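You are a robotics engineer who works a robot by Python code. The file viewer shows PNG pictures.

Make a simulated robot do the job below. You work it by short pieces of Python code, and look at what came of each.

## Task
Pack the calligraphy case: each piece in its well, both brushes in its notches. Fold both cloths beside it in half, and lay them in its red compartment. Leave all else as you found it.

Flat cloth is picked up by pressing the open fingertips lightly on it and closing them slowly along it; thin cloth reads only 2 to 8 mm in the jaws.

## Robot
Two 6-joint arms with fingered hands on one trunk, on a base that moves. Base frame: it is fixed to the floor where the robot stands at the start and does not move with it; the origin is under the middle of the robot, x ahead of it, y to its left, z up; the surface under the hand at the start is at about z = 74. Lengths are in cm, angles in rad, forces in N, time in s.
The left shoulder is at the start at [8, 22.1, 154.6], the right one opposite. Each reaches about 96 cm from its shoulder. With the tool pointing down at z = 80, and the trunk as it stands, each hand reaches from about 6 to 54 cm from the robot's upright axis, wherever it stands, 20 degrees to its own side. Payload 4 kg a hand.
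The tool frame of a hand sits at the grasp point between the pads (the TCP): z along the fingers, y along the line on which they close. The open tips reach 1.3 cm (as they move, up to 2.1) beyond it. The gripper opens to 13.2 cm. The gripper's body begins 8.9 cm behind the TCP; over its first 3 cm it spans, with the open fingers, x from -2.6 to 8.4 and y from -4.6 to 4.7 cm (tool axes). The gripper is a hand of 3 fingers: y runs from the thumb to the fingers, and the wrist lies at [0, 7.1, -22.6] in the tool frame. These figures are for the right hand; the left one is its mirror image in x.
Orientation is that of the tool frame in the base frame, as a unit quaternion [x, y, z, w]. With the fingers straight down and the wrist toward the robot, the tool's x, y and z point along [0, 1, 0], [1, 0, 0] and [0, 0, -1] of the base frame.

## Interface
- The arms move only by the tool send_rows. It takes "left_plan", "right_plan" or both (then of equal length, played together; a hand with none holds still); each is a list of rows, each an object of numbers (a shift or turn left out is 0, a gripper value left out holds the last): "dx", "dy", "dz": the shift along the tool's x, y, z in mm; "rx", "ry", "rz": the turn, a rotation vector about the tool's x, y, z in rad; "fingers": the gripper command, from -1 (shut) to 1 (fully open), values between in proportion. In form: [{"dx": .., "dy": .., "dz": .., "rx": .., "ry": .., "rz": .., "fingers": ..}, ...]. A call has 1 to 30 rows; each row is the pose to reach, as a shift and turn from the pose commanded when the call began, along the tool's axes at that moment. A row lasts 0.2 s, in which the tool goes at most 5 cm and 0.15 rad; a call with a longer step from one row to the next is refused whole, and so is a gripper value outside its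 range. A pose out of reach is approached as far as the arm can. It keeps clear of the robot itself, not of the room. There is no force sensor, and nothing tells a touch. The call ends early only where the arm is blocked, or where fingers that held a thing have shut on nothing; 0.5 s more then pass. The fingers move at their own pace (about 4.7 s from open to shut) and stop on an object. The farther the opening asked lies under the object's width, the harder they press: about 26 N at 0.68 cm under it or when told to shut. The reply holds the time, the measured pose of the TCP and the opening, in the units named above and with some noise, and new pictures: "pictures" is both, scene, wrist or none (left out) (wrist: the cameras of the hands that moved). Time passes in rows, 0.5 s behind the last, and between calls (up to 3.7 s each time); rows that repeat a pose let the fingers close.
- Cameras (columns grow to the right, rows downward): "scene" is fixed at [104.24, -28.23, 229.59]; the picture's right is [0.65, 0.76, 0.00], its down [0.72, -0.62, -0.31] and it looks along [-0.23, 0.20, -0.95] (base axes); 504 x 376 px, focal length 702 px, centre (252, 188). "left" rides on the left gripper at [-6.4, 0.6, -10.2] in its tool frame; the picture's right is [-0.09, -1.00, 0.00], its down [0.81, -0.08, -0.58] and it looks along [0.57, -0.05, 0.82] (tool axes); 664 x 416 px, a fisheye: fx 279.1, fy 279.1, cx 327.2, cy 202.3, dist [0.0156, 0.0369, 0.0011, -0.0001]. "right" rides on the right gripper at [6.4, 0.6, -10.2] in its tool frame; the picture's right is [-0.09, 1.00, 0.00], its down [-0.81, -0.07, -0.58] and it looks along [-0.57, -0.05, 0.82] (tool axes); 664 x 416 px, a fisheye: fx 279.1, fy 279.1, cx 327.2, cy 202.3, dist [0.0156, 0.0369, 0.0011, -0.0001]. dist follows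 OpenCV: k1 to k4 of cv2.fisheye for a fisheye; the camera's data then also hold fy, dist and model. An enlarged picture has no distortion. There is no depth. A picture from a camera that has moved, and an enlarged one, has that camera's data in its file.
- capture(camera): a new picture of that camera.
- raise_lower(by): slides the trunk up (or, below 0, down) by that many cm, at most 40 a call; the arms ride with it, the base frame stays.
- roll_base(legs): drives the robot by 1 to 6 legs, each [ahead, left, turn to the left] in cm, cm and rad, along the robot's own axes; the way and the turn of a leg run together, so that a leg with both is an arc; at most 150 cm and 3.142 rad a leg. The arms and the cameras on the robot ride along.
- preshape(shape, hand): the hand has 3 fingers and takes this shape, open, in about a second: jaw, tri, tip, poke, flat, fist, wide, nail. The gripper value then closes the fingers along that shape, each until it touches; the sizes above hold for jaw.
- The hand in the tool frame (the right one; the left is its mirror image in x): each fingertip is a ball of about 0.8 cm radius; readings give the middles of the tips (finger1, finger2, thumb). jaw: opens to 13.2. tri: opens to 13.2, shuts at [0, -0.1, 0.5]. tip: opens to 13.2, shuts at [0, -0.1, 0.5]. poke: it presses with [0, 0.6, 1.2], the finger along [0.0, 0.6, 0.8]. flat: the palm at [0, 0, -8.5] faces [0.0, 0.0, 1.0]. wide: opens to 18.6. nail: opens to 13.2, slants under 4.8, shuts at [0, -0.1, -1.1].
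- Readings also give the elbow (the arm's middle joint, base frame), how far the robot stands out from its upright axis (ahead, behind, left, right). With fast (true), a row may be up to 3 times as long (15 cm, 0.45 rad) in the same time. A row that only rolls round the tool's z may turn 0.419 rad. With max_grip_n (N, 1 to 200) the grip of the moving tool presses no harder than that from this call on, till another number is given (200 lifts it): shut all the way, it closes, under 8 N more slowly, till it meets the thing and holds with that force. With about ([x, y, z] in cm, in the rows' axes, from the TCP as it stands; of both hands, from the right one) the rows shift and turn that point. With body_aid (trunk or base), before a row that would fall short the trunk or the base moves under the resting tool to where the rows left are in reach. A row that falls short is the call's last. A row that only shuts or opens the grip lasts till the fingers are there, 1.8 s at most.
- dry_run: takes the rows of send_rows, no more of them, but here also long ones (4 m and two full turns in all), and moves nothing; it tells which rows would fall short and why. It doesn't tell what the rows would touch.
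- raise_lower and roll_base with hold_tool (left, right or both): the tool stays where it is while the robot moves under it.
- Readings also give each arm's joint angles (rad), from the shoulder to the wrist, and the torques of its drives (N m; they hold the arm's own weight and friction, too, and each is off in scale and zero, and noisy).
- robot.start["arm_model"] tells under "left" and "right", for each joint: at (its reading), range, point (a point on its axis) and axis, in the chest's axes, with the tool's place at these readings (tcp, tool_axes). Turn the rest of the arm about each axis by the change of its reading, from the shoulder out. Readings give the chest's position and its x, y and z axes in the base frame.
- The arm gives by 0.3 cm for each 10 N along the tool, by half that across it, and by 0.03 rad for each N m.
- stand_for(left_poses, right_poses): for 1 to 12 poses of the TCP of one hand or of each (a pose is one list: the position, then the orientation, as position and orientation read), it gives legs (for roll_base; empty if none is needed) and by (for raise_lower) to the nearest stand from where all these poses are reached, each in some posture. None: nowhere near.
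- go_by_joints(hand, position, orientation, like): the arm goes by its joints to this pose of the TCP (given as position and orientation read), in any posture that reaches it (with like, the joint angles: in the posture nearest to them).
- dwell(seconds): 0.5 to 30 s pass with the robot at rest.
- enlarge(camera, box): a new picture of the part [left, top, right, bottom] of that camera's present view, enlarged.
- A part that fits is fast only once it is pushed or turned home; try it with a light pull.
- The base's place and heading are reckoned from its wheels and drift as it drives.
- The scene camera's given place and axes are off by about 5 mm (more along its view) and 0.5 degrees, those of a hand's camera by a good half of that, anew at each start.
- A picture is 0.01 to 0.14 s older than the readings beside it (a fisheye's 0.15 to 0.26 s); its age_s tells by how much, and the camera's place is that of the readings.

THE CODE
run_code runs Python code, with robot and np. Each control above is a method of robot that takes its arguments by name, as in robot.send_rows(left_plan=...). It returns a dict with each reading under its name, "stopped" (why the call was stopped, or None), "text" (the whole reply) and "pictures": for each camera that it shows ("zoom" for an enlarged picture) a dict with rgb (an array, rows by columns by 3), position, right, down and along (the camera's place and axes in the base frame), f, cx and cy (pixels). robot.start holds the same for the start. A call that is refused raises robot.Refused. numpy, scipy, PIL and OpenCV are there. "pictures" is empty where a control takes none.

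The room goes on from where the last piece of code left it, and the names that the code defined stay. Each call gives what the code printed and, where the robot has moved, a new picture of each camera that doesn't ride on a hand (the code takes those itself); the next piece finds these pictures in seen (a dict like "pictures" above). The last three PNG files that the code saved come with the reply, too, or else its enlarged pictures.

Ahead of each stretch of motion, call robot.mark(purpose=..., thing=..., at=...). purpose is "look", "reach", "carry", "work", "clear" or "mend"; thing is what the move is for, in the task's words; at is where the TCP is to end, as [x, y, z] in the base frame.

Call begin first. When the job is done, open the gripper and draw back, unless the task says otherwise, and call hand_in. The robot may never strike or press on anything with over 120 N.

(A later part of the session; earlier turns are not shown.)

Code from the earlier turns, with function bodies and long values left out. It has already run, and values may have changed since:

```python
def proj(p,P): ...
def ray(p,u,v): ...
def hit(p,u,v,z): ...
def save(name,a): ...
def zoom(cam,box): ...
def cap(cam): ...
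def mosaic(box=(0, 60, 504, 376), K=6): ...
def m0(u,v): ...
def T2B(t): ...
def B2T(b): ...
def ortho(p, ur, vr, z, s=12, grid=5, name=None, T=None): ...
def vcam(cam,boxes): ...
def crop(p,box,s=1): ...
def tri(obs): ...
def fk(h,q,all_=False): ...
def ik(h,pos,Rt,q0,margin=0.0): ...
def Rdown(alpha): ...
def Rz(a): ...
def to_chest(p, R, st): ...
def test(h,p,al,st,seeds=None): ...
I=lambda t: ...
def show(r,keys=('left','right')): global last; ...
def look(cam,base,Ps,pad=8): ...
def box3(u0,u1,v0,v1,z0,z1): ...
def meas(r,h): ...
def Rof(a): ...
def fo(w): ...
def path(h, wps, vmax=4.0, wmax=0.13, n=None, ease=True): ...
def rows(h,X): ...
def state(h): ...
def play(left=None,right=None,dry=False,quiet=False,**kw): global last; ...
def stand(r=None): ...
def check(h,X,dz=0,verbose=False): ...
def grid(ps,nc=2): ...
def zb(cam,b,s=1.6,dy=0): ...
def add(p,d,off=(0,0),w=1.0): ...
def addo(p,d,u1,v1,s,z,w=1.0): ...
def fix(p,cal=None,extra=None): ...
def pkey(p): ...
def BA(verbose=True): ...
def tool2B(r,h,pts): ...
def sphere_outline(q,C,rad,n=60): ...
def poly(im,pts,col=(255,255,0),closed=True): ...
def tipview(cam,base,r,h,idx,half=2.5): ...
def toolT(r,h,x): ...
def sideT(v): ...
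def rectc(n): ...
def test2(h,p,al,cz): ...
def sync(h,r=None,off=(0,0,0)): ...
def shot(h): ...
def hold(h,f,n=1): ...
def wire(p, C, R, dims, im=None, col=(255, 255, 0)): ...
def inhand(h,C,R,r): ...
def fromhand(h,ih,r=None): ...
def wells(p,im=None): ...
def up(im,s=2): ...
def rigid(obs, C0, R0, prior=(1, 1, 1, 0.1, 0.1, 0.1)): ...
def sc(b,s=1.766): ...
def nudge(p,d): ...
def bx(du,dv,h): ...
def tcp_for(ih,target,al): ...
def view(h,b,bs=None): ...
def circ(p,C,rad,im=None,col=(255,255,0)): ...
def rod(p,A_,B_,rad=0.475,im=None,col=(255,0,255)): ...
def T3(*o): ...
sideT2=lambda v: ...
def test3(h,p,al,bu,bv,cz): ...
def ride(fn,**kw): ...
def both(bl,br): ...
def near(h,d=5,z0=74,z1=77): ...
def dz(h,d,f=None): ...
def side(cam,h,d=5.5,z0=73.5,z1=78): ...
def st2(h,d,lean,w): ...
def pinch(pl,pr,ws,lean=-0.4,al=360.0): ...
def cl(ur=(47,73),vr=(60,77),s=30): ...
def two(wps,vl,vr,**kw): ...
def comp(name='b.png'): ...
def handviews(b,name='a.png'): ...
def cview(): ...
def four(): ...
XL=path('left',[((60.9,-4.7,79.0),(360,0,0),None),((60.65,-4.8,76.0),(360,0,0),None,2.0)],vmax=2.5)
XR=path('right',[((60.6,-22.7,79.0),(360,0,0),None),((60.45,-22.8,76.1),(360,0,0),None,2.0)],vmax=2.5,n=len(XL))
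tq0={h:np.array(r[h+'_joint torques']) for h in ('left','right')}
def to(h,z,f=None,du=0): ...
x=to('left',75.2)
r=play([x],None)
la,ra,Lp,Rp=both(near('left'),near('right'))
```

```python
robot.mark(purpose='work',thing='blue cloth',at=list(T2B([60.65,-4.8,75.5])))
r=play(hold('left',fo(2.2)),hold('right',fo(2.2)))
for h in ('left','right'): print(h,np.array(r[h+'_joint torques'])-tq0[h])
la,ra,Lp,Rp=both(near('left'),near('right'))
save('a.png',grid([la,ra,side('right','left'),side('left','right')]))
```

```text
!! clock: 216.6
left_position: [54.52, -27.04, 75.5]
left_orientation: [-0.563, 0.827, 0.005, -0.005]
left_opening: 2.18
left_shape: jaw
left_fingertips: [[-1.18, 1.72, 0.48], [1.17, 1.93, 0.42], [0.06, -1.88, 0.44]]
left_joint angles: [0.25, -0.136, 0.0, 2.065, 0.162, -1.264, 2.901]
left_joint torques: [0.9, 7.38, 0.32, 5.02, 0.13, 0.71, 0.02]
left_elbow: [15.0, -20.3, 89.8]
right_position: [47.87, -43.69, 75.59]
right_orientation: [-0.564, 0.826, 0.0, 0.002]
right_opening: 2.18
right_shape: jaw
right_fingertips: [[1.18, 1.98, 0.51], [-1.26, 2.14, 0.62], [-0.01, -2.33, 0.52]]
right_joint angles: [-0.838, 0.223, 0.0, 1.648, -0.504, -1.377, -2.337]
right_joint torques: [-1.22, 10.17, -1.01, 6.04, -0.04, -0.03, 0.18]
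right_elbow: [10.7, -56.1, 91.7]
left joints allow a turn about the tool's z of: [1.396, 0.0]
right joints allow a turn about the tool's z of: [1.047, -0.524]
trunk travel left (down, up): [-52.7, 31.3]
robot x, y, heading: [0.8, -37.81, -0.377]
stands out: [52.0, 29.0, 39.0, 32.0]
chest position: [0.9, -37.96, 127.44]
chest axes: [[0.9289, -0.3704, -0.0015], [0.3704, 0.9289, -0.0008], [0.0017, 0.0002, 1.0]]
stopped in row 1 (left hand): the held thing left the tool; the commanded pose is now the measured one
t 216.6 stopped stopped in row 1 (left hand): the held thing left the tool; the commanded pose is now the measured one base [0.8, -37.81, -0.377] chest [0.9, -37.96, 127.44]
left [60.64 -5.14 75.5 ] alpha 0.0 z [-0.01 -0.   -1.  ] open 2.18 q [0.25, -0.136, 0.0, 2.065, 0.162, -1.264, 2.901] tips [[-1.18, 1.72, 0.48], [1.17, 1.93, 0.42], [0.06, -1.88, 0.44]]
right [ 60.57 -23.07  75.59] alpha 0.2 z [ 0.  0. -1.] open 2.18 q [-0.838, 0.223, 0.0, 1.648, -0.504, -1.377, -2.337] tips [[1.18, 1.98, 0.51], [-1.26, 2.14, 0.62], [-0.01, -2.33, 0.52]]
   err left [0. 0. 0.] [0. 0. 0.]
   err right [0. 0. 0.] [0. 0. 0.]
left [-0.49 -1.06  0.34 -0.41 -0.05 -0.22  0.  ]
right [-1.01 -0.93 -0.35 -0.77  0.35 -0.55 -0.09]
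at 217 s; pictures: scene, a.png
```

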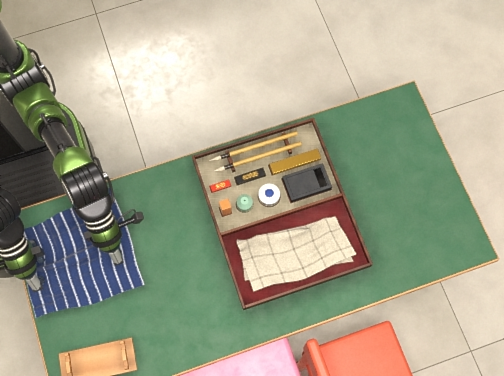

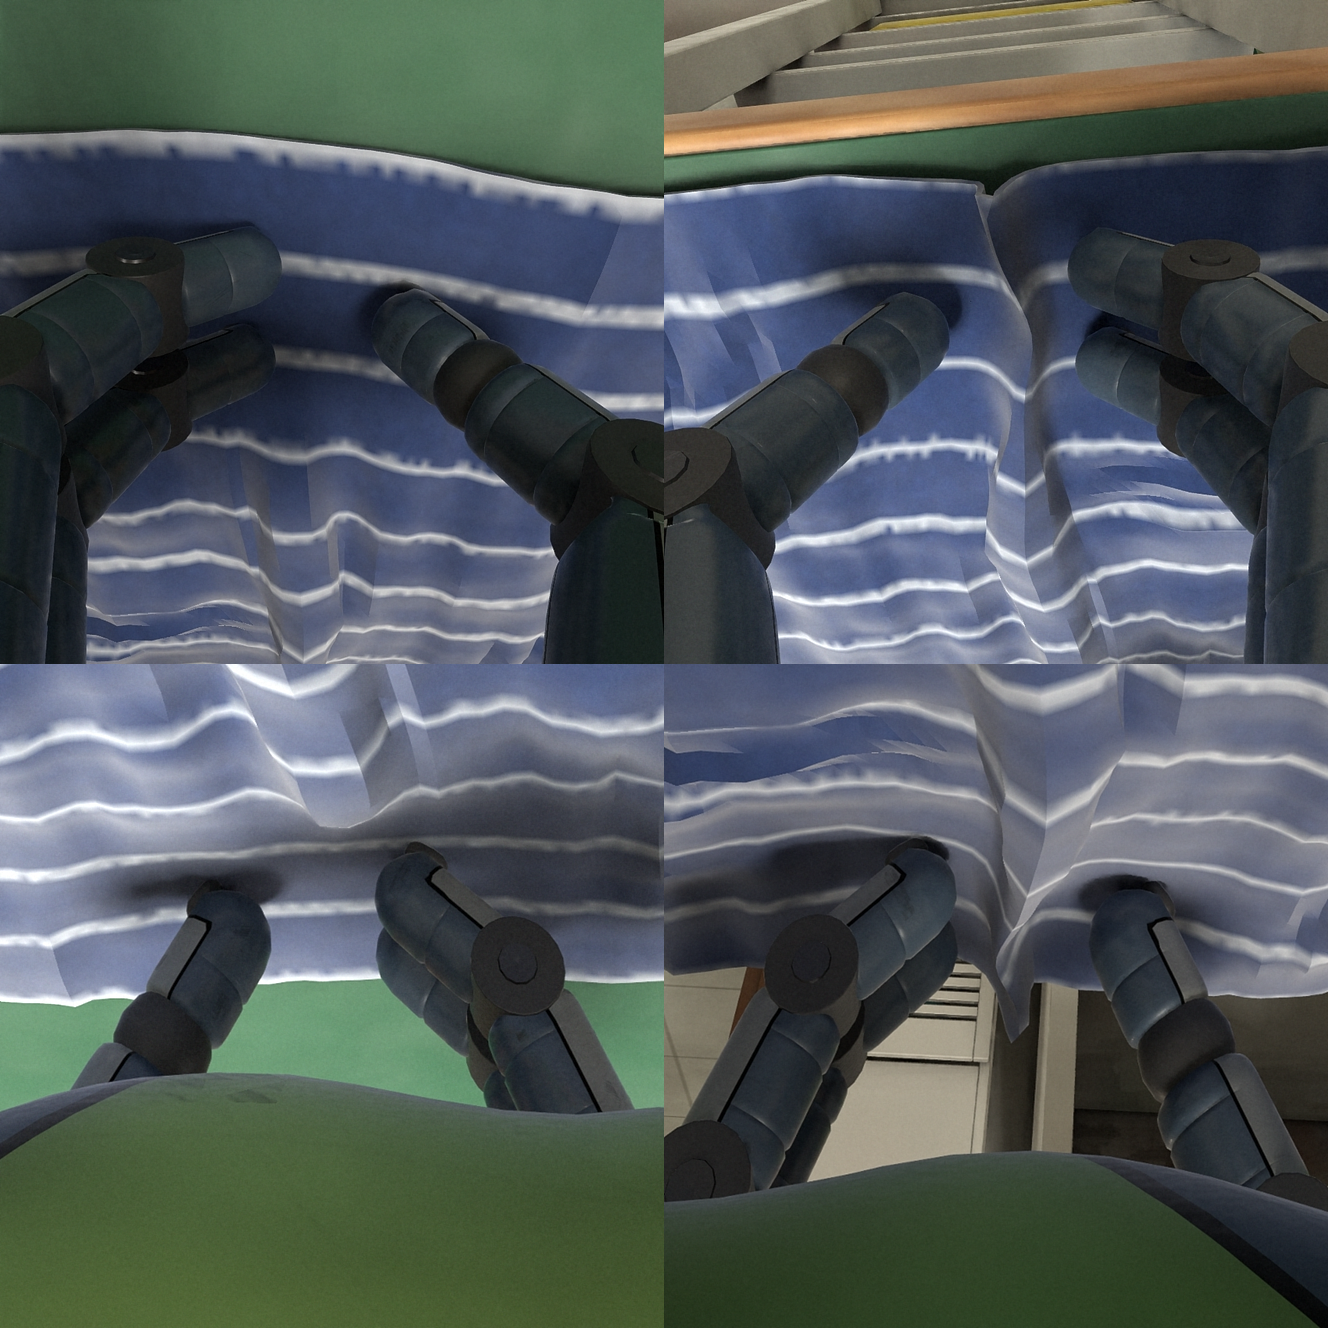

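```python
a=ortho(fix(Lp),(42,78),(-16,4),73.9,s=22,grid=5); b=ortho(fix(Rp),(42,78),(-31,-11),73.9,s=22,grid=5)
s=shot('scene'); z=look('scene',fix(s),box3(44,76,-30,4,74,74),pad=2)
save('a.png',np.hstack([a,b])); save('b.png',ortho(fix(z),(42,78),(-31,5),74.0,s=24,grid=5))
print(Lp.keys())
rr=robot.capture(camera='left'); print(rr['text'])
```

```text
dict_keys(['position', 'right', 'down', 'along', 'f', 'cx', 'cy', 'fy', 'dist', 'model', 'age_s', 'rgb', 'cam'])
taken
at 217 s; pictures: a.png, b.png
```

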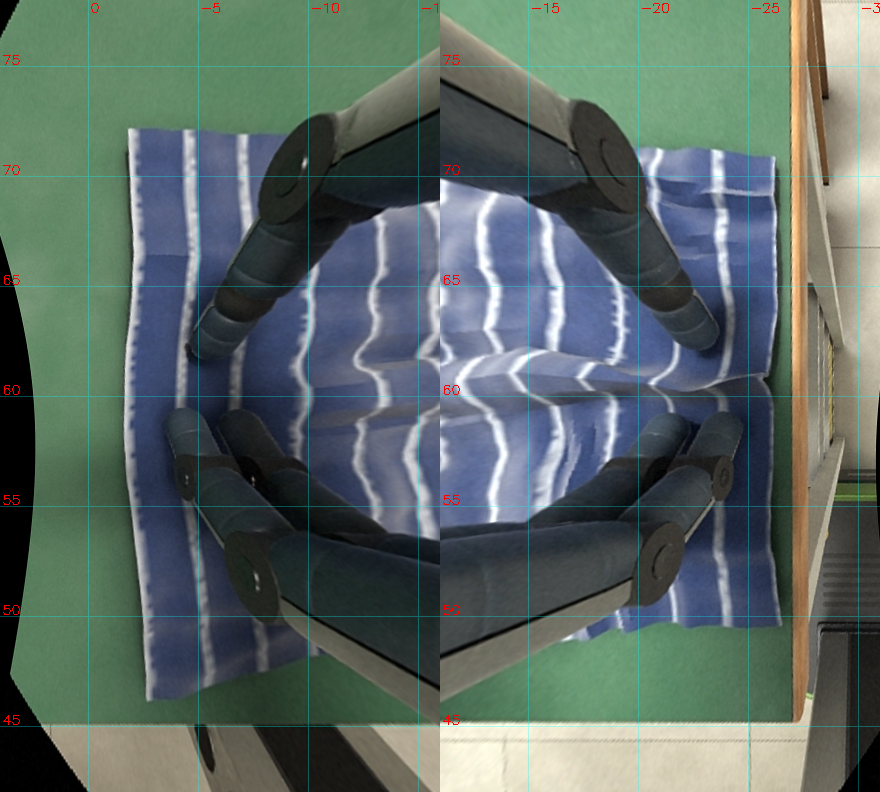

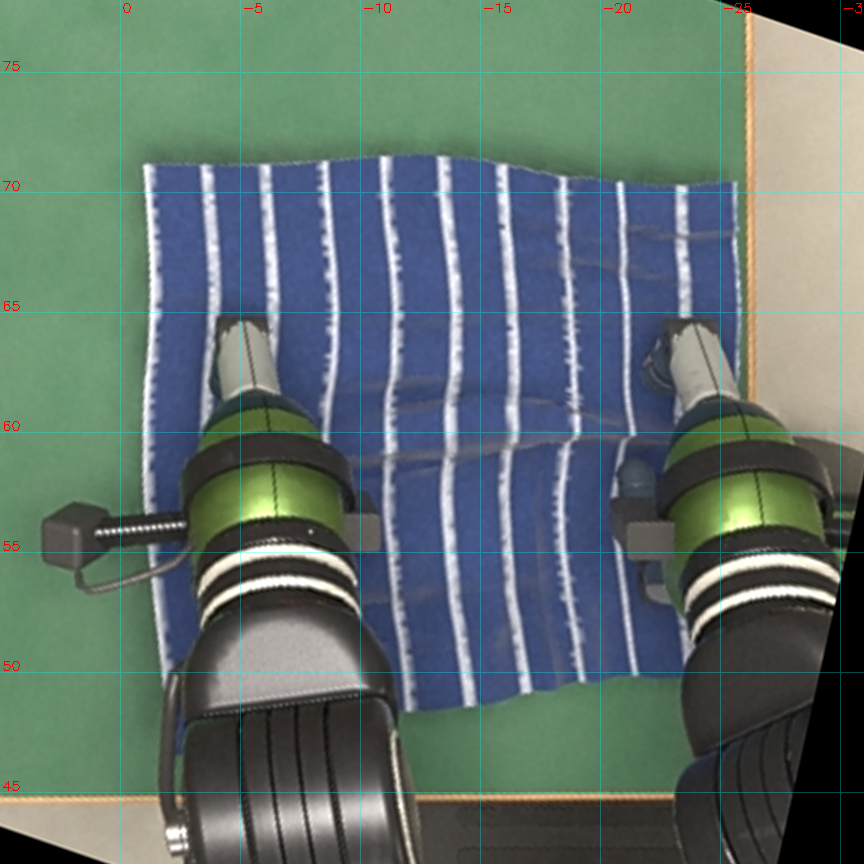

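```python
print(state('left'),state('right'))
robot.mark(purpose='mend',thing='blue cloth',at=list(T2B([60.4,-4.9,76.0])))
xr=state('right'); xr[3:6]=[360,-5,0]; xr[2]=75.71; xr[1]=-22.85; xr[6]=fo(2.2)
xr2=xr.copy(); xr2[6]=-1
xl=state('left'); xl[3:6]=[360,0,0]; xl[2]=75.95; xl[1]=-4.9; xl[6]=fo(2.2)
xl2=xl.copy(); xl2[0]=60.45; xl2[6]=fo(4.7)
r=play([xl,xl,xl2,xl2],[xr,xr,xr2,xr2])
for h in ('left','right'): print(h,np.array(r[h+'_joint torques'])-tq0[h])
la,ra,Lp,Rp=both(near('left'),near('right'))
save('a.png',grid([la,ra,side('right','left'),side('left','right')]))
a=ortho(fix(Lp),(42,78),(-16,4),73.9,s=22,grid=5); b=ortho(fix(Rp),(42,78),(-31,-11),73.9,s=22,grid=5)
save('b.png',np.hstack([a,b]))
```

```text
[ 60.64  -5.14  75.5  360.    -0.8    0.    -0.67] [ 60.57 -23.07  75.59 360.     0.     0.    -0.67]
t 218.1 stopped None base [0.79, -37.81, -0.377] chest [0.93, -37.95, 127.44]
left [60.42 -4.89 75.92] alpha 0.0 z [-0.  0. -1.] open 4.69 q [0.258, -0.145, 0.0, 2.084, 0.166, -1.264, 2.892] tips [[-1.15, 3.15, 0.5], [1.27, 3.11, 0.45], [-0.02, -3.32, 0.44]]
right [ 60.49 -22.83  75.67] alpha 0.2 z [-0.08  0.   -1.  ] open 0.17 q [-0.813, 0.267, 0.0, 1.607, -0.435, -1.429, -2.372] tips [[1.21, 0.98, 0.56], [-1.16, 1.02, 0.51], [0.03, -0.87, 0.4]]
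   err left [-0.03  0.01 -0.03] [0.13 0.19 0.03]
   err right [-0.07  0.02 -0.04] [ 0.02 -0.29  0.15]
left [-0.42  1.24 -0.03  0.13 -0.03 -0.23  0.11]
right [-0.37  0.9  -0.01  0.48  0.13 -0.16 -0.06]
at 218 s; pictures: scene, a.png, b.png
```

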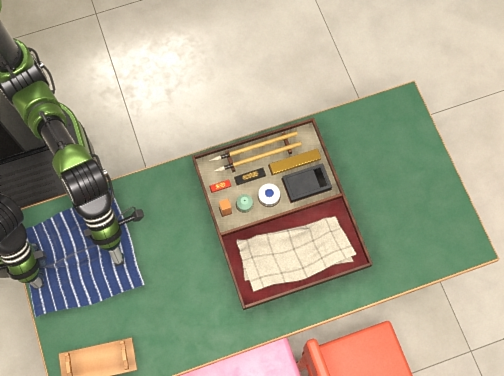

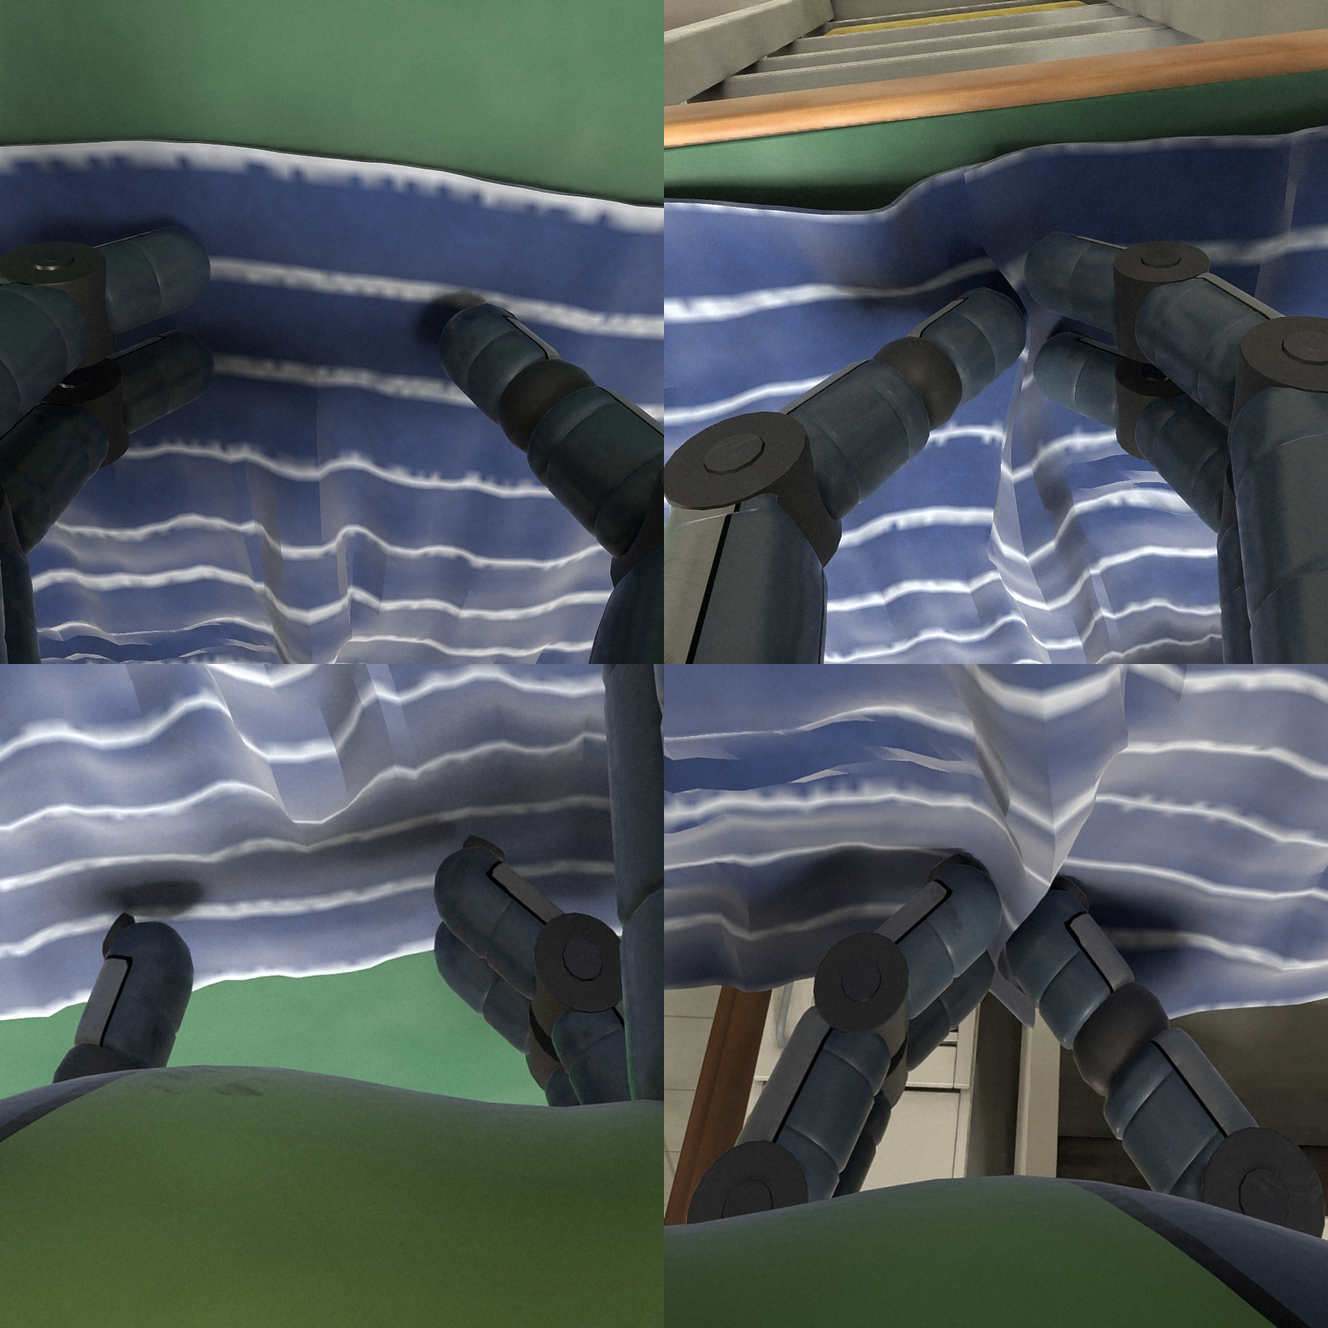

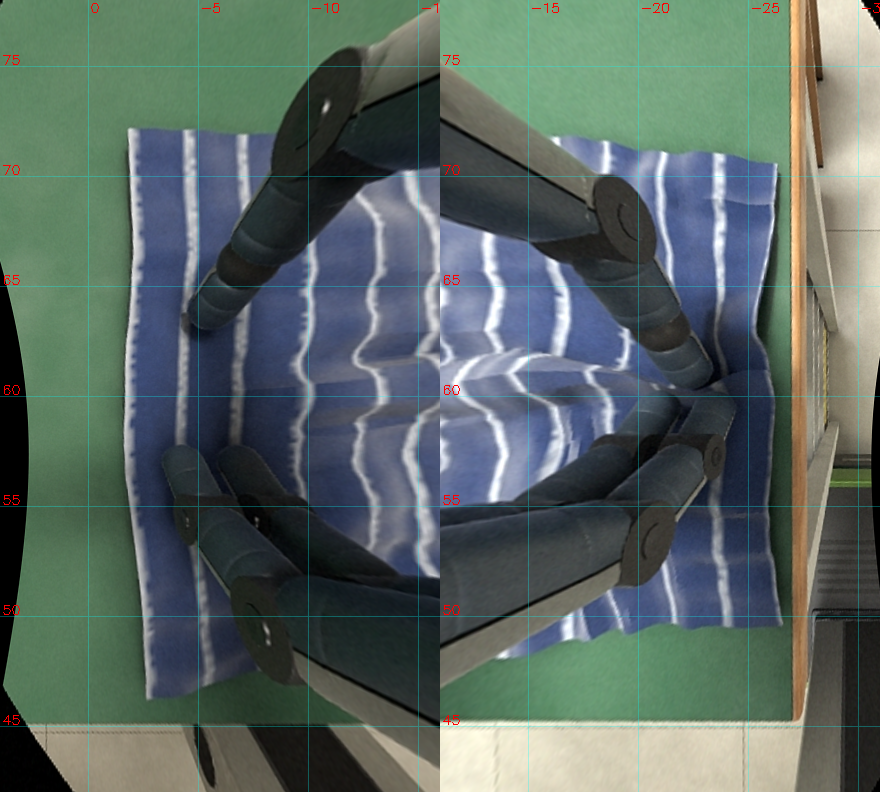

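```python
robot.mark(purpose='reach',thing='blue cloth',at=list(T2B([60.3,-5.0,75.45])))
xl=state('left'); xl[0]=60.3
a1=xl.copy(); a1[2]=75.45; a2=xl.copy(); a2[2]=75.12
r=play([a1,a2],None)
for h in ('left','right'): print(h,np.array(r[h+'_joint torques'])-tq0[h])
la,ra,Lp,Rp=both(near('left'),near('right'))
save('a.png',grid([la,side('right','left')]))
```

```text
t 219.3 stopped None base [0.79, -37.81, -0.377] chest [0.82, -37.97, 127.45]
left [60.33 -4.89 75.49] alpha 0.2 z [-0.    0.01 -1.  ] open 4.76 q [0.258, -0.148, 0.0, 2.073, 0.166, -1.248, 2.889] tips [[-1.15, 3.15, 0.5], [1.27, 3.11, 0.45], [-0.02, -3.32, 0.44]]
   err left [0.03 0.01 0.37] [0.29 0.22 0.18]
left [-0.59 -2.23  0.19 -2.37 -0.26 -0.63  0.04]
right [-0.08  0.39 -0.15 -0.85  0.39 -0.34 -0.07]
at 219 s; pictures: scene, a.png
```

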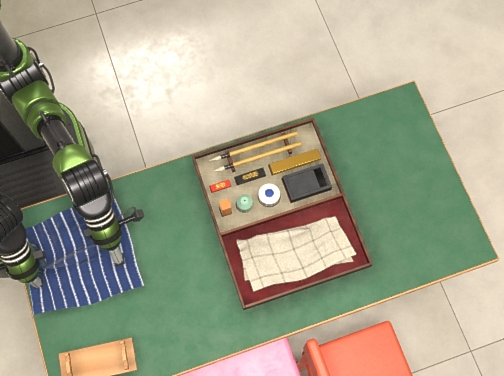

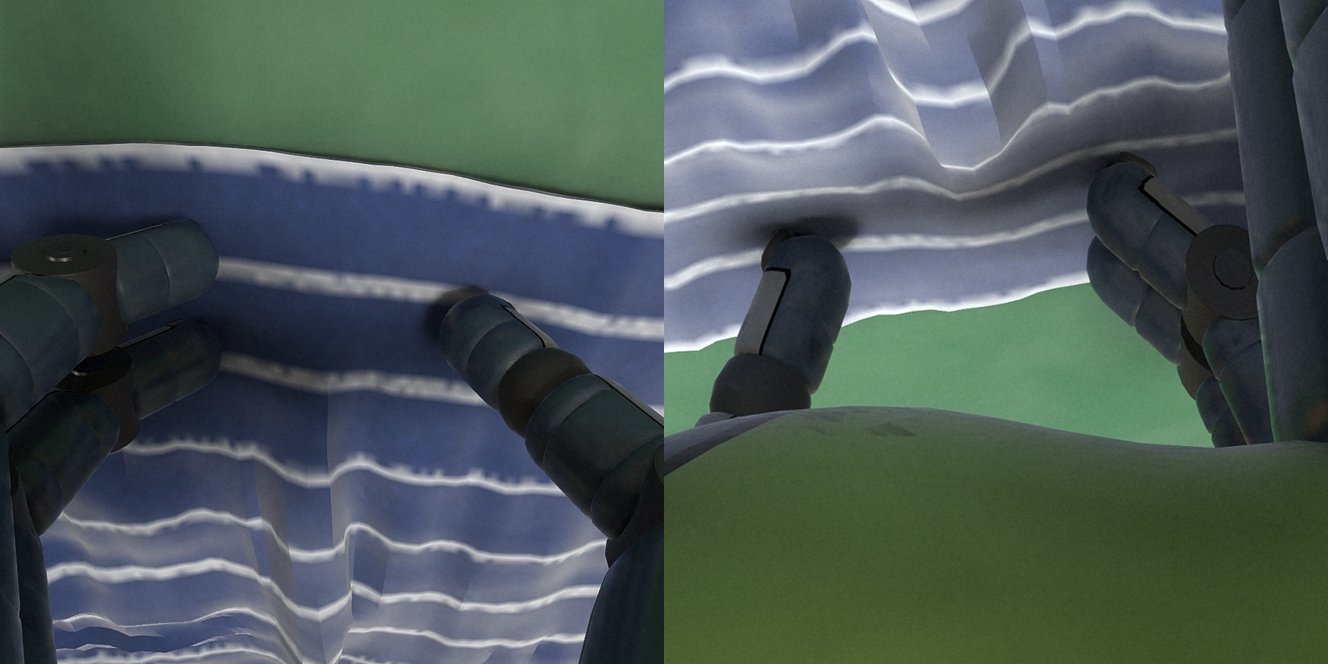

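```python
robot.mark(purpose='work',thing='blue cloth',at=list(T2B([60.3,-4.9,75.5])))
r=play(hold('left',fo(1.9)),None)
for h in ('left','right'): print(h,np.array(r[h+'_joint torques'])-tq0[h])
la,ra,Lp,Rp=both(near('left'),near('right'))
save('a.png',grid([la,side('right','left')]))
a=ortho(fix(Lp),(42,78),(-16,4),73.9,s=22,grid=5); b=ortho(fix(Rp),(42,78),(-31,-11),73.9,s=22,grid=5)
save('b.png',np.hstack([a,b]))
```

```text
!! clock: 221.6
left_position: [54.53, -26.76, 75.6]
left_orientation: [-0.563, 0.827, -0.002, 0.002]
left_opening: 1.94
left_shape: jaw
left_fingertips: [[-1.23, 1.97, 0.62], [1.18, 1.99, 0.62], [-0.01, -2.08, 0.44]]
left_joint angles: [0.26, -0.148, 0.0, 2.077, 0.171, -1.243, 2.887]
left_joint torques: [1.02, 4.96, 0.14, 3.45, -0.14, -0.78, 0.2]
left_elbow: [14.5, -20.2, 89.8]
right_position: [47.88, -43.46, 75.74]
right_orientation: [-0.563, 0.825, 0.034, -0.022]
right_opening: 0.0
right_shape: jaw
right_fingertips: [[1.2, 0.51, 0.46], [-1.22, 0.57, 0.57], [0.04, -0.62, 0.38]]
right_joint angles: [-0.813, 0.267, 0.0, 1.607, -0.435, -1.431, -2.372]
right_joint torques: [-0.28, 11.53, -0.56, 6.61, -0.27, 0.45, 0.22]
right_elbow: [12.2, -55.8, 92.3]
left joints allow a turn about the tool's z of: [1.396, 0.0]
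trunk travel left (down, up): [-52.7, 31.3]
robot x, y, heading: [0.8, -37.81, -0.377]
stands out: [52.0, 29.0, 39.0, 32.0]
chest position: [0.9, -37.97, 127.44]
chest axes: [[0.9288, -0.3705, -0.0015], [0.3705, 0.9288, -0.0006], [0.0017, 0.0, 1.0]]
stopped in row 1 (left hand): the held thing left the tool; the commanded pose is now the measured one
t 221.6 stopped stopped in row 1 (left hand): the held thing left the tool; the commanded pose is now the measured one base [0.8, -37.81, -0.377] chest [0.9, -37.97, 127.44]
left [60.55 -4.88 75.6 ] alpha 0.0 z [ 0.01  0.   -1.  ] open 1.94 q [0.26, -0.148, 0.0, 2.077, 0.171, -1.243, 2.887] tips [[-1.23, 1.97, 0.62], [1.18, 1.99, 0.62], [-0.01, -2.08, 0.44]]
   err left [0. 0. 0.] [0. 0. 0.]
left [-0.37 -3.48  0.16 -1.98 -0.32 -1.71  0.18]
right [-0.07  0.43  0.1  -0.2   0.12 -0.07 -0.05]
at 222 s; pictures: scene, a.png, b.png
```

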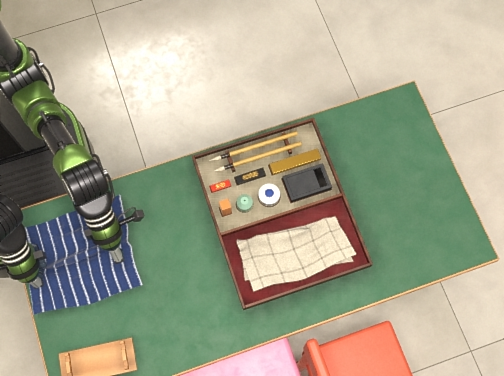

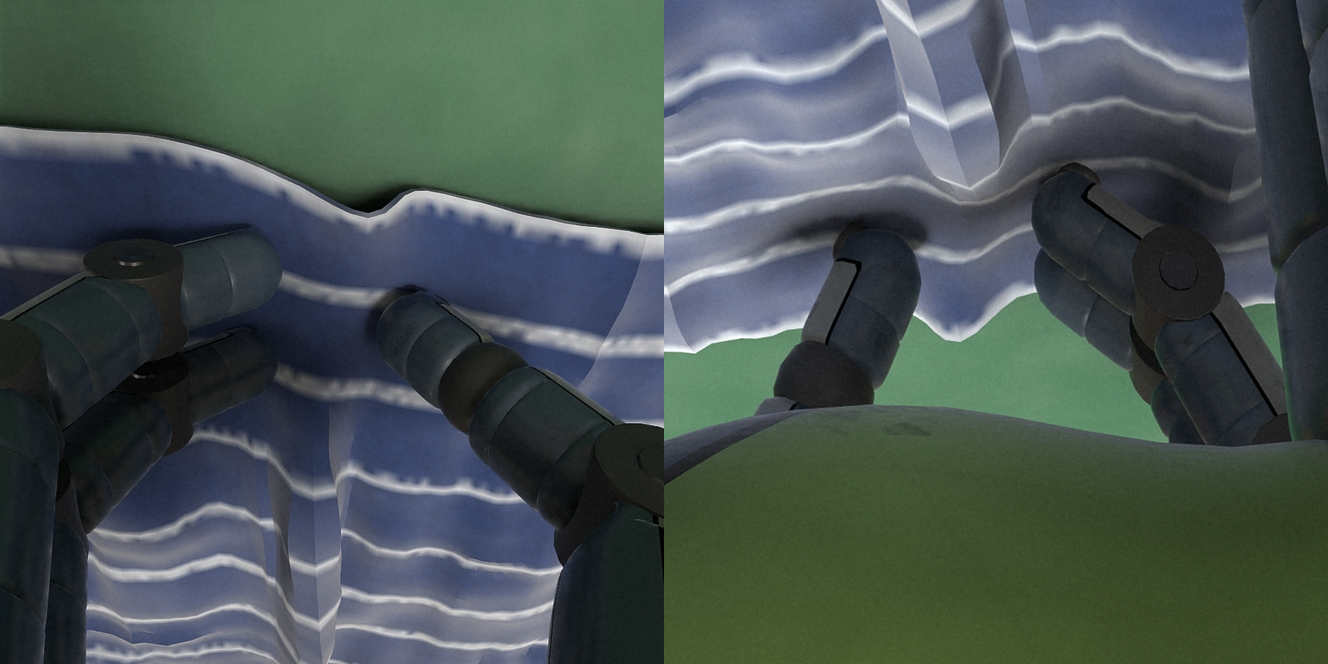

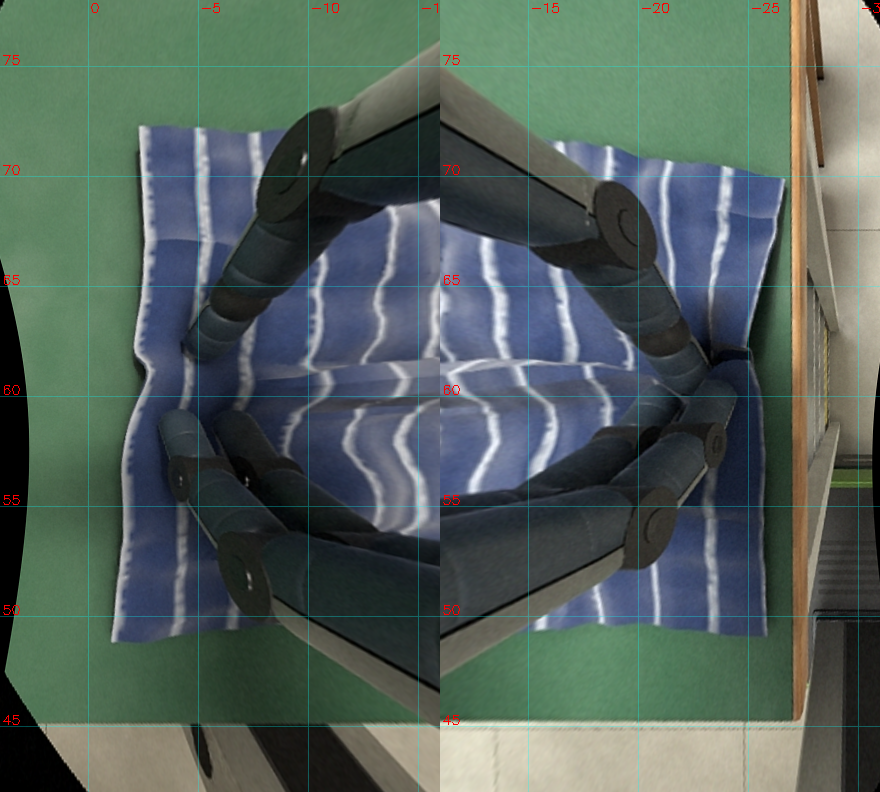

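```python
xl=state('left'); xl[3:6]=[360,-7,0]; xl[2]=75.38; xl[0]=60.65; xl[6]=fo(1.9)
xl2=xl.copy(); xl2[6]=-1
r=play([xl,xl,xl2,xl2],None)
for h in ('left','right'): print(h,np.array(r[h+'_joint torques'])-tq0[h])
la,ra,Lp,Rp=both(near('left'),near('right'))
save('a.png',grid([la,ra,side('right','left'),side('left','right')]))
a=ortho(fix(Lp),(42,78),(-16,4),73.9,s=22,grid=5); b=ortho(fix(Rp),(42,78),(-31,-11),73.9,s=22,grid=5)
save('b.png',np.hstack([a,b]))
```

```text
t 224.0 stopped None base [0.79, -37.81, -0.377] chest [0.84, -37.97, 127.44]
left [60.59 -4.84 75.48] alpha 0.1 z [-0.12  0.   -0.99] open 0.54 q [0.239, -0.066, 0.0, 2.014, 0.127, -1.382, 2.918] tips [[-1.1, -0.1, 0.27], [1.25, -0.2, 0.24], [-0.05, -1.26, 0.09]]
   err left [-0.06  0.04  0.1 ] [ 0.1  -0.13  0.05]
left [-0.61 -1.42  0.1  -2.89 -0.13 -0.96  0.09]
right [-0.23  0.18 -0.25 -0.4   0.15 -0.27 -0.09]
at 224 s; pictures: scene, a.png, b.png
```

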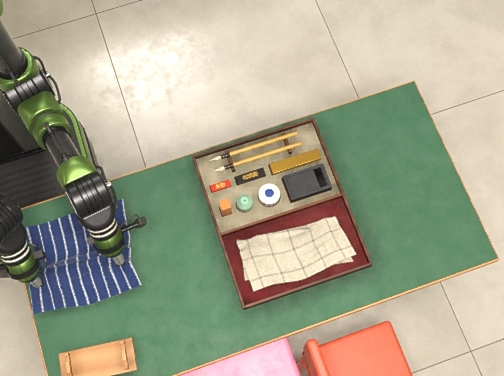

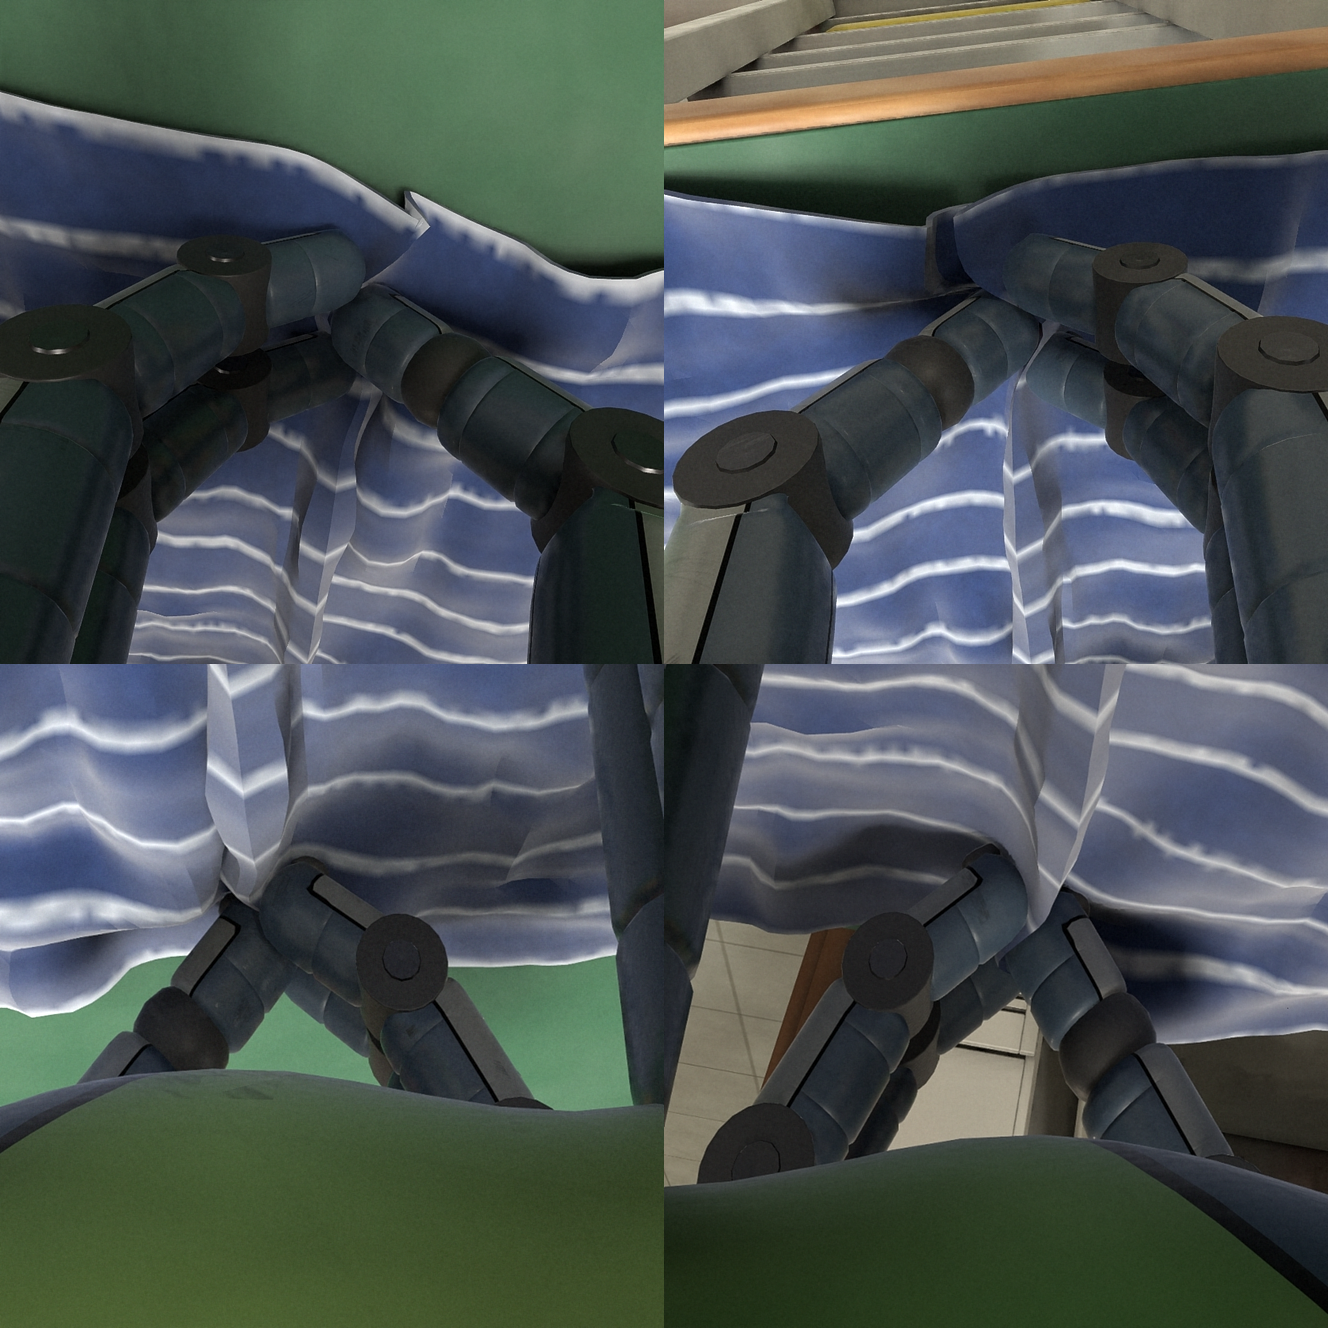

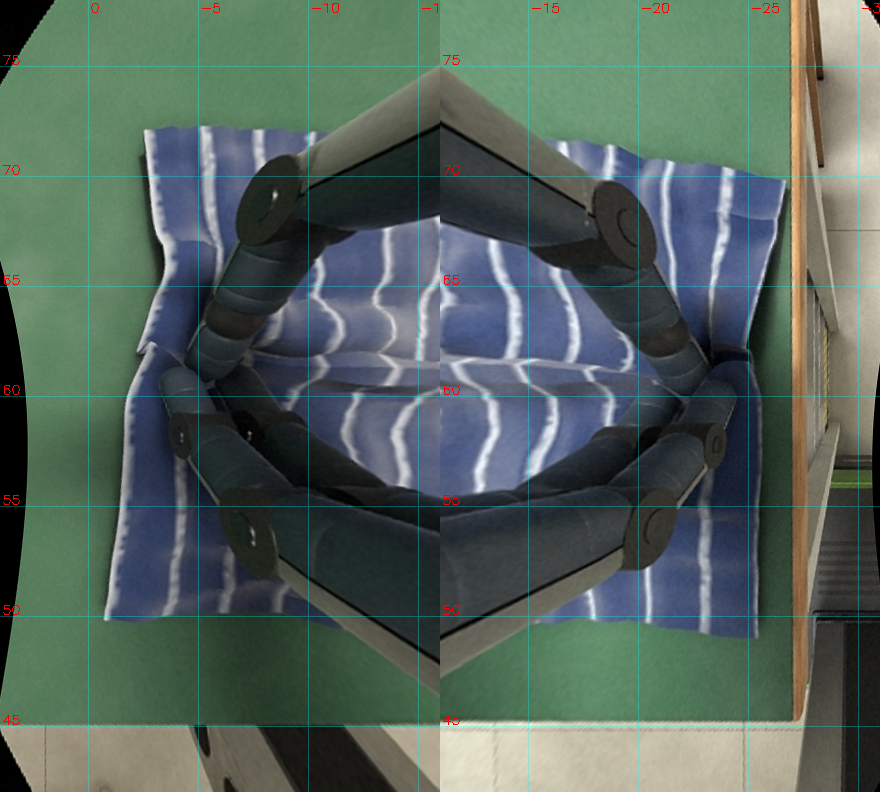

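```python
robot.mark(purpose='work',thing='blue cloth',at=list(T2B([60.5,-4.9,90.0])))
XL=path('left',[((60.5,-4.9,78.5),(360,-2,0),-1)],vmax=1.0)
XR=path('right',[((60.5,-22.85,78.6),(360,-2,0),-1)],vmax=1.0,n=len(XL))
r=play(XL,XR)
la,ra,Lp,Rp=both(near('left',z0=74,z1=79),near('right',z0=74,z1=79))
save('a.png',grid([la,ra,side('right','left',z0=74,z1=81),side('left','right',z0=74,z1=81)]))
```

```text
t 225.7 stopped None base [0.79, -37.81, -0.377] chest [0.94, -37.95, 127.44]
left [60.4  -4.9  78.29] alpha -0.1 z [-0.04 -0.   -1.  ] open 0.51 q [0.253, -0.099, 0.0, 2.121, 0.155, -1.384, 2.913] tips [[-1.26, -0.2, 0.36], [1.2, -0.26, 0.17], [-0.05, -1.26, 0.09]]
right [ 60.43 -22.82  78.61] alpha 0.1 z [-0.03 -0.   -1.  ] open 0.0 q [-0.833, 0.262, 0.0, 1.693, -0.475, -1.475, -2.386] tips [[1.2, 0.51, 0.46], [-1.25, 0.49, 0.5], [-0.06, -0.53, 0.46]]
   err left [-0.1  -0.   -0.21] [-0.07  0.54 -0.07]
   err right [-0.07  0.03  0.01] [-0.01 -0.19  0.09]
at 226 s; pictures: scene, a.png
```

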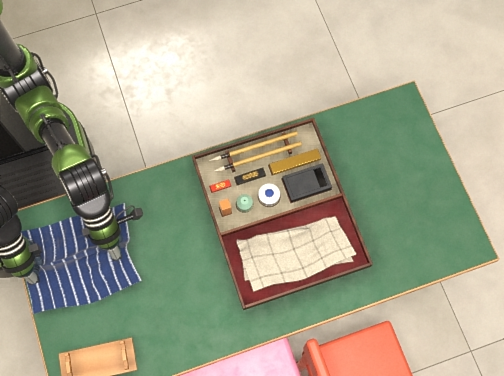

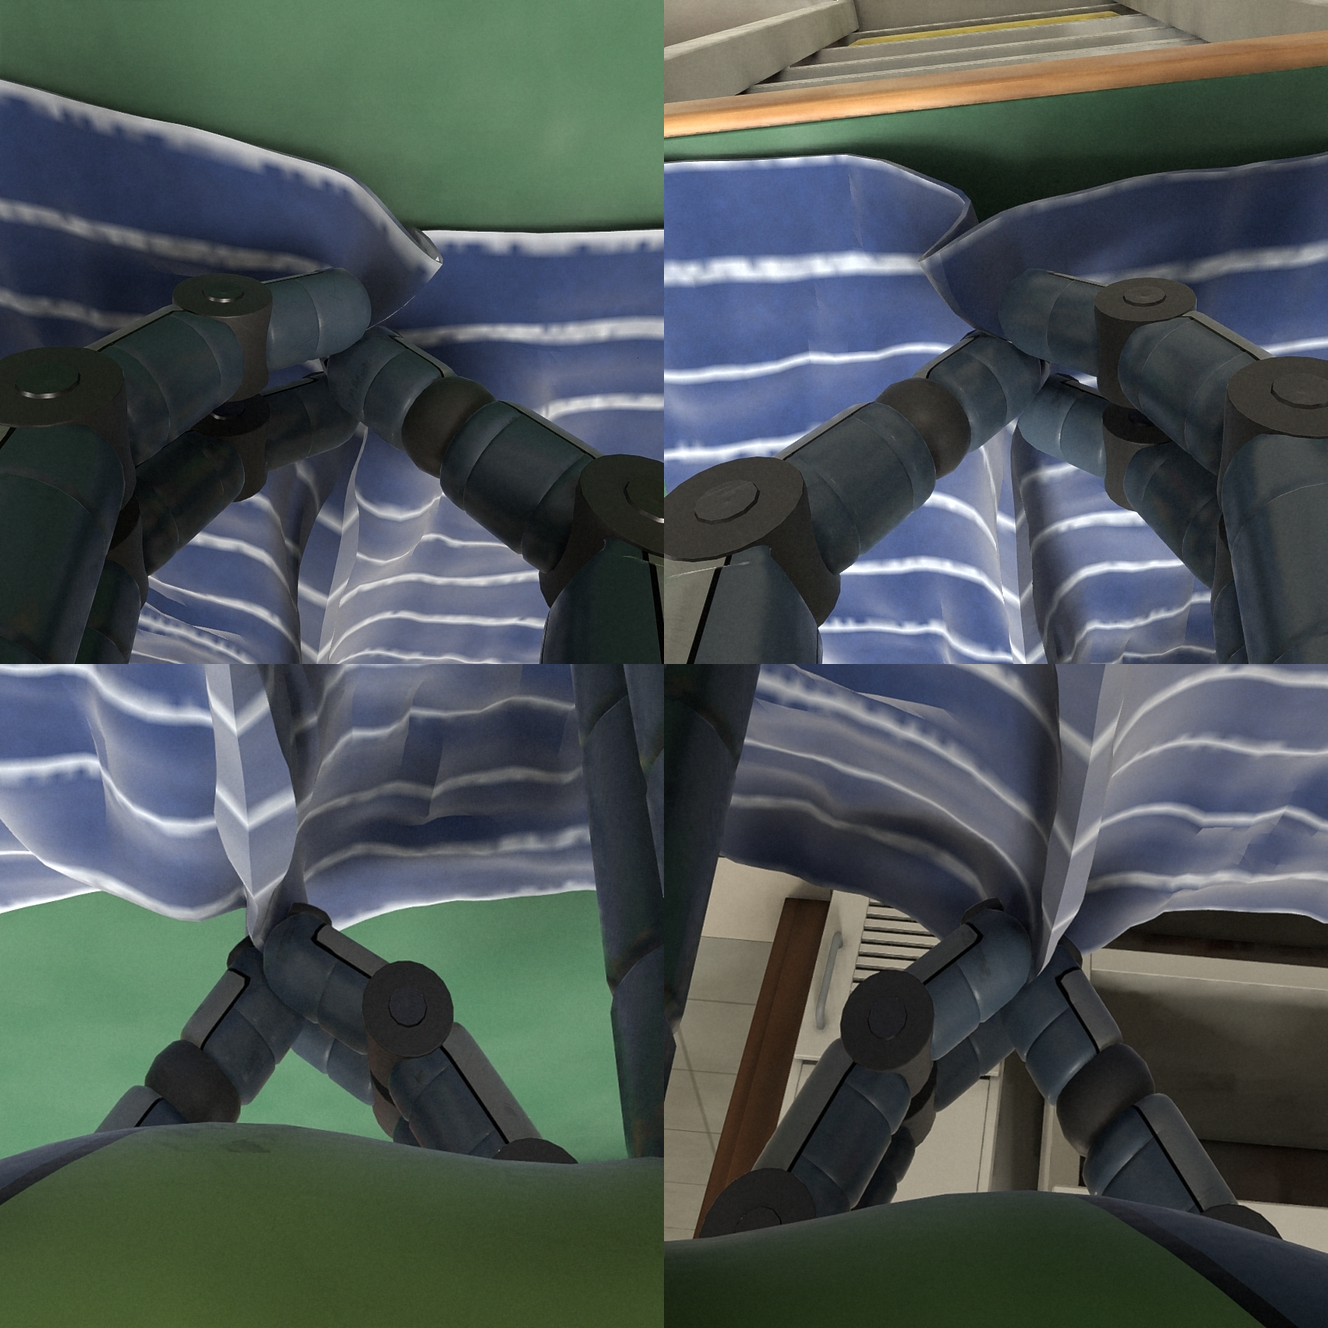

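```python
robot.mark(purpose='work',thing='blue cloth',at=list(T2B([70.0,-4.9,91.0])))
XL=path('left',[((60.0,-4.9,83.0),(360,0,0),-1),((61.0,-4.9,88.0),(360,0,0),-1),((65.0,-4.9,90.5),(360,0,0),-1),((70.3,-4.9,91.0),(360,0,0),-1)],vmax=1.8)
XR=path('right',[((60.6,-22.9,83.1),(360,0,0),-1),((61.7,-22.9,88.1),(360,0,0),-1),((65.7,-22.9,90.6),(360,0,0),-1),((71.0,-22.9,91.1),(360,0,0),-1)],vmax=1.8,n=len(XL))
check('left',XL); check('right',XR)
r=play(XL,XR)
Lp=shot('left'); Rp=shot('right')
save('a.png',np.hstack([Lp['rgb'],Rp['rgb']]))
s=shot('scene'); z=look('scene',fix(s),box3(60,80,-30,4,76,92),pad=2); save('b.png',z['rgb'])
```

```text
left n 14 worst 0.0 min [ 0.2  -0.1   0.    2.05  0.12 -1.69  2.91] max [ 0.26  0.29  0.    2.29  0.16 -1.39  3.  ]
right n 14 worst 0.0 min [-0.83  0.27  0.    1.59 -0.49 -1.67 -2.58] max [-0.69  0.57  0.    1.82 -0.42 -1.48 -2.39]
t 229.2 stopped None base [0.79, -37.81, -0.377] chest [1.04, -37.97, 127.44]
left [70.21 -4.87 90.75] alpha -0.1 z [-0.  0. -1.] open 0.51 q [0.201, 0.278, 0.0, 2.065, 0.126, -1.655, 2.998] tips [[-1.26, -0.2, 0.36], [1.2, -0.26, 0.17], [0.04, -1.04, 0.18]]
right [ 70.87 -22.83  91.19] alpha 0.2 z [ 0.01 -0.   -1.  ] open 0.0 q [-0.702, 0.553, 0.0, 1.621, -0.429, -1.588, -2.587] tips [[1.2, 0.51, 0.46], [-1.25, 0.49, 0.5], [-0.06, -0.53, 0.46]]
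   err left [-0.09  0.03 -0.25] [ 0.03  0.25 -0.07]
   err right [-0.13  0.07  0.09] [-0.07 -0.51  0.18]
at 230 s; pictures: scene, a.png, b.png
```

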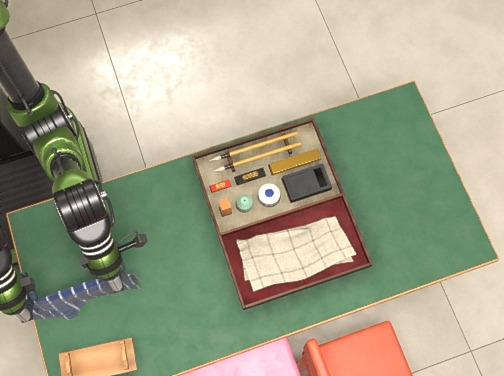

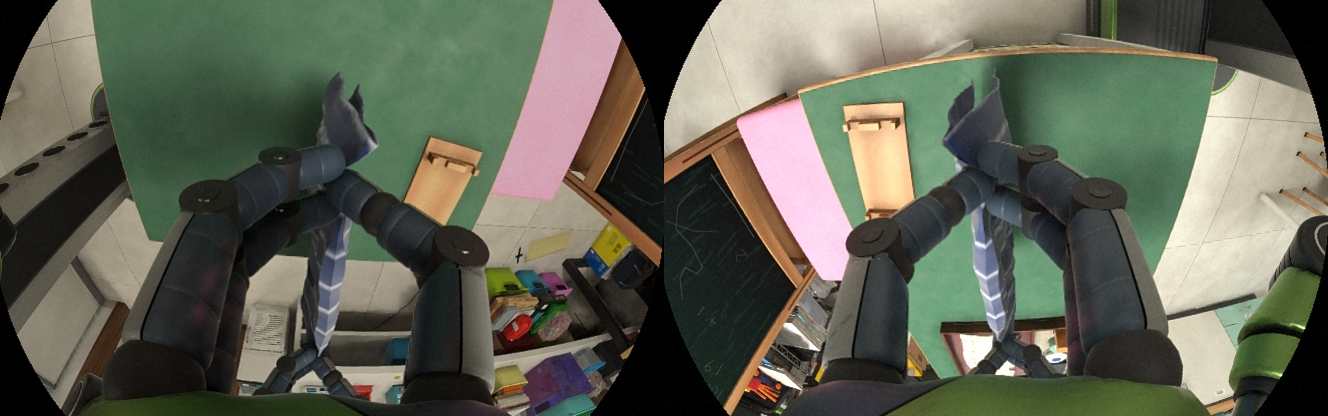

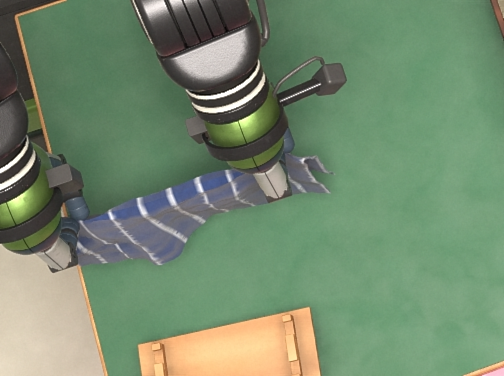

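```python
robot.mark(purpose='carry',thing='blue cloth',at=list(T2B([70.3,38.3,91.0])))
r=ride(robot.roll_base,legs=[[0.0,43.2,0.0]])
Lp=shot('left'); Rp=shot('right')
a=ortho(fix(Lp),(62,90),(14,52),76.3,s=17,grid=5); b=ortho(fix(Rp),(62,90),(14,52),76.3,s=17,grid=5)
save('a.png',np.hstack([a,b])); save('b.png',np.hstack([Lp['rgb'],Rp['rgb']]))
s=shot('scene'); z=look('scene',fix(s),box3(62,86,14,52,76,92),pad=2); save('c.png',z['rgb'])
```

```text
t 233.4 stopped None base [16.88, 1.5, -0.394] chest [16.87, 1.81, 127.44]
left [70.59 37.42 90.7 ] alpha -0.6 z [-0.  0. -1.] open 0.51 q [0.201, 0.276, 0.0, 2.065, 0.126, -1.655, 2.998] tips [[-1.26, -0.2, 0.36], [1.2, -0.26, 0.17], [0.04, -1.04, 0.18]]
right [71.08 19.47 91.18] alpha -0.4 z [ 0.01 -0.   -1.  ] open 0.0 q [-0.702, 0.553, 0.0, 1.621, -0.429, -1.588, -2.585] tips [[1.2, 0.51, 0.46], [-1.25, 0.49, 0.5], [-0.06, -0.53, 0.46]]
base T [15.15  7.59  0.  ] -1.0409791398495452
at 233 s; pictures: scene, a.png, b.png, c.png
```

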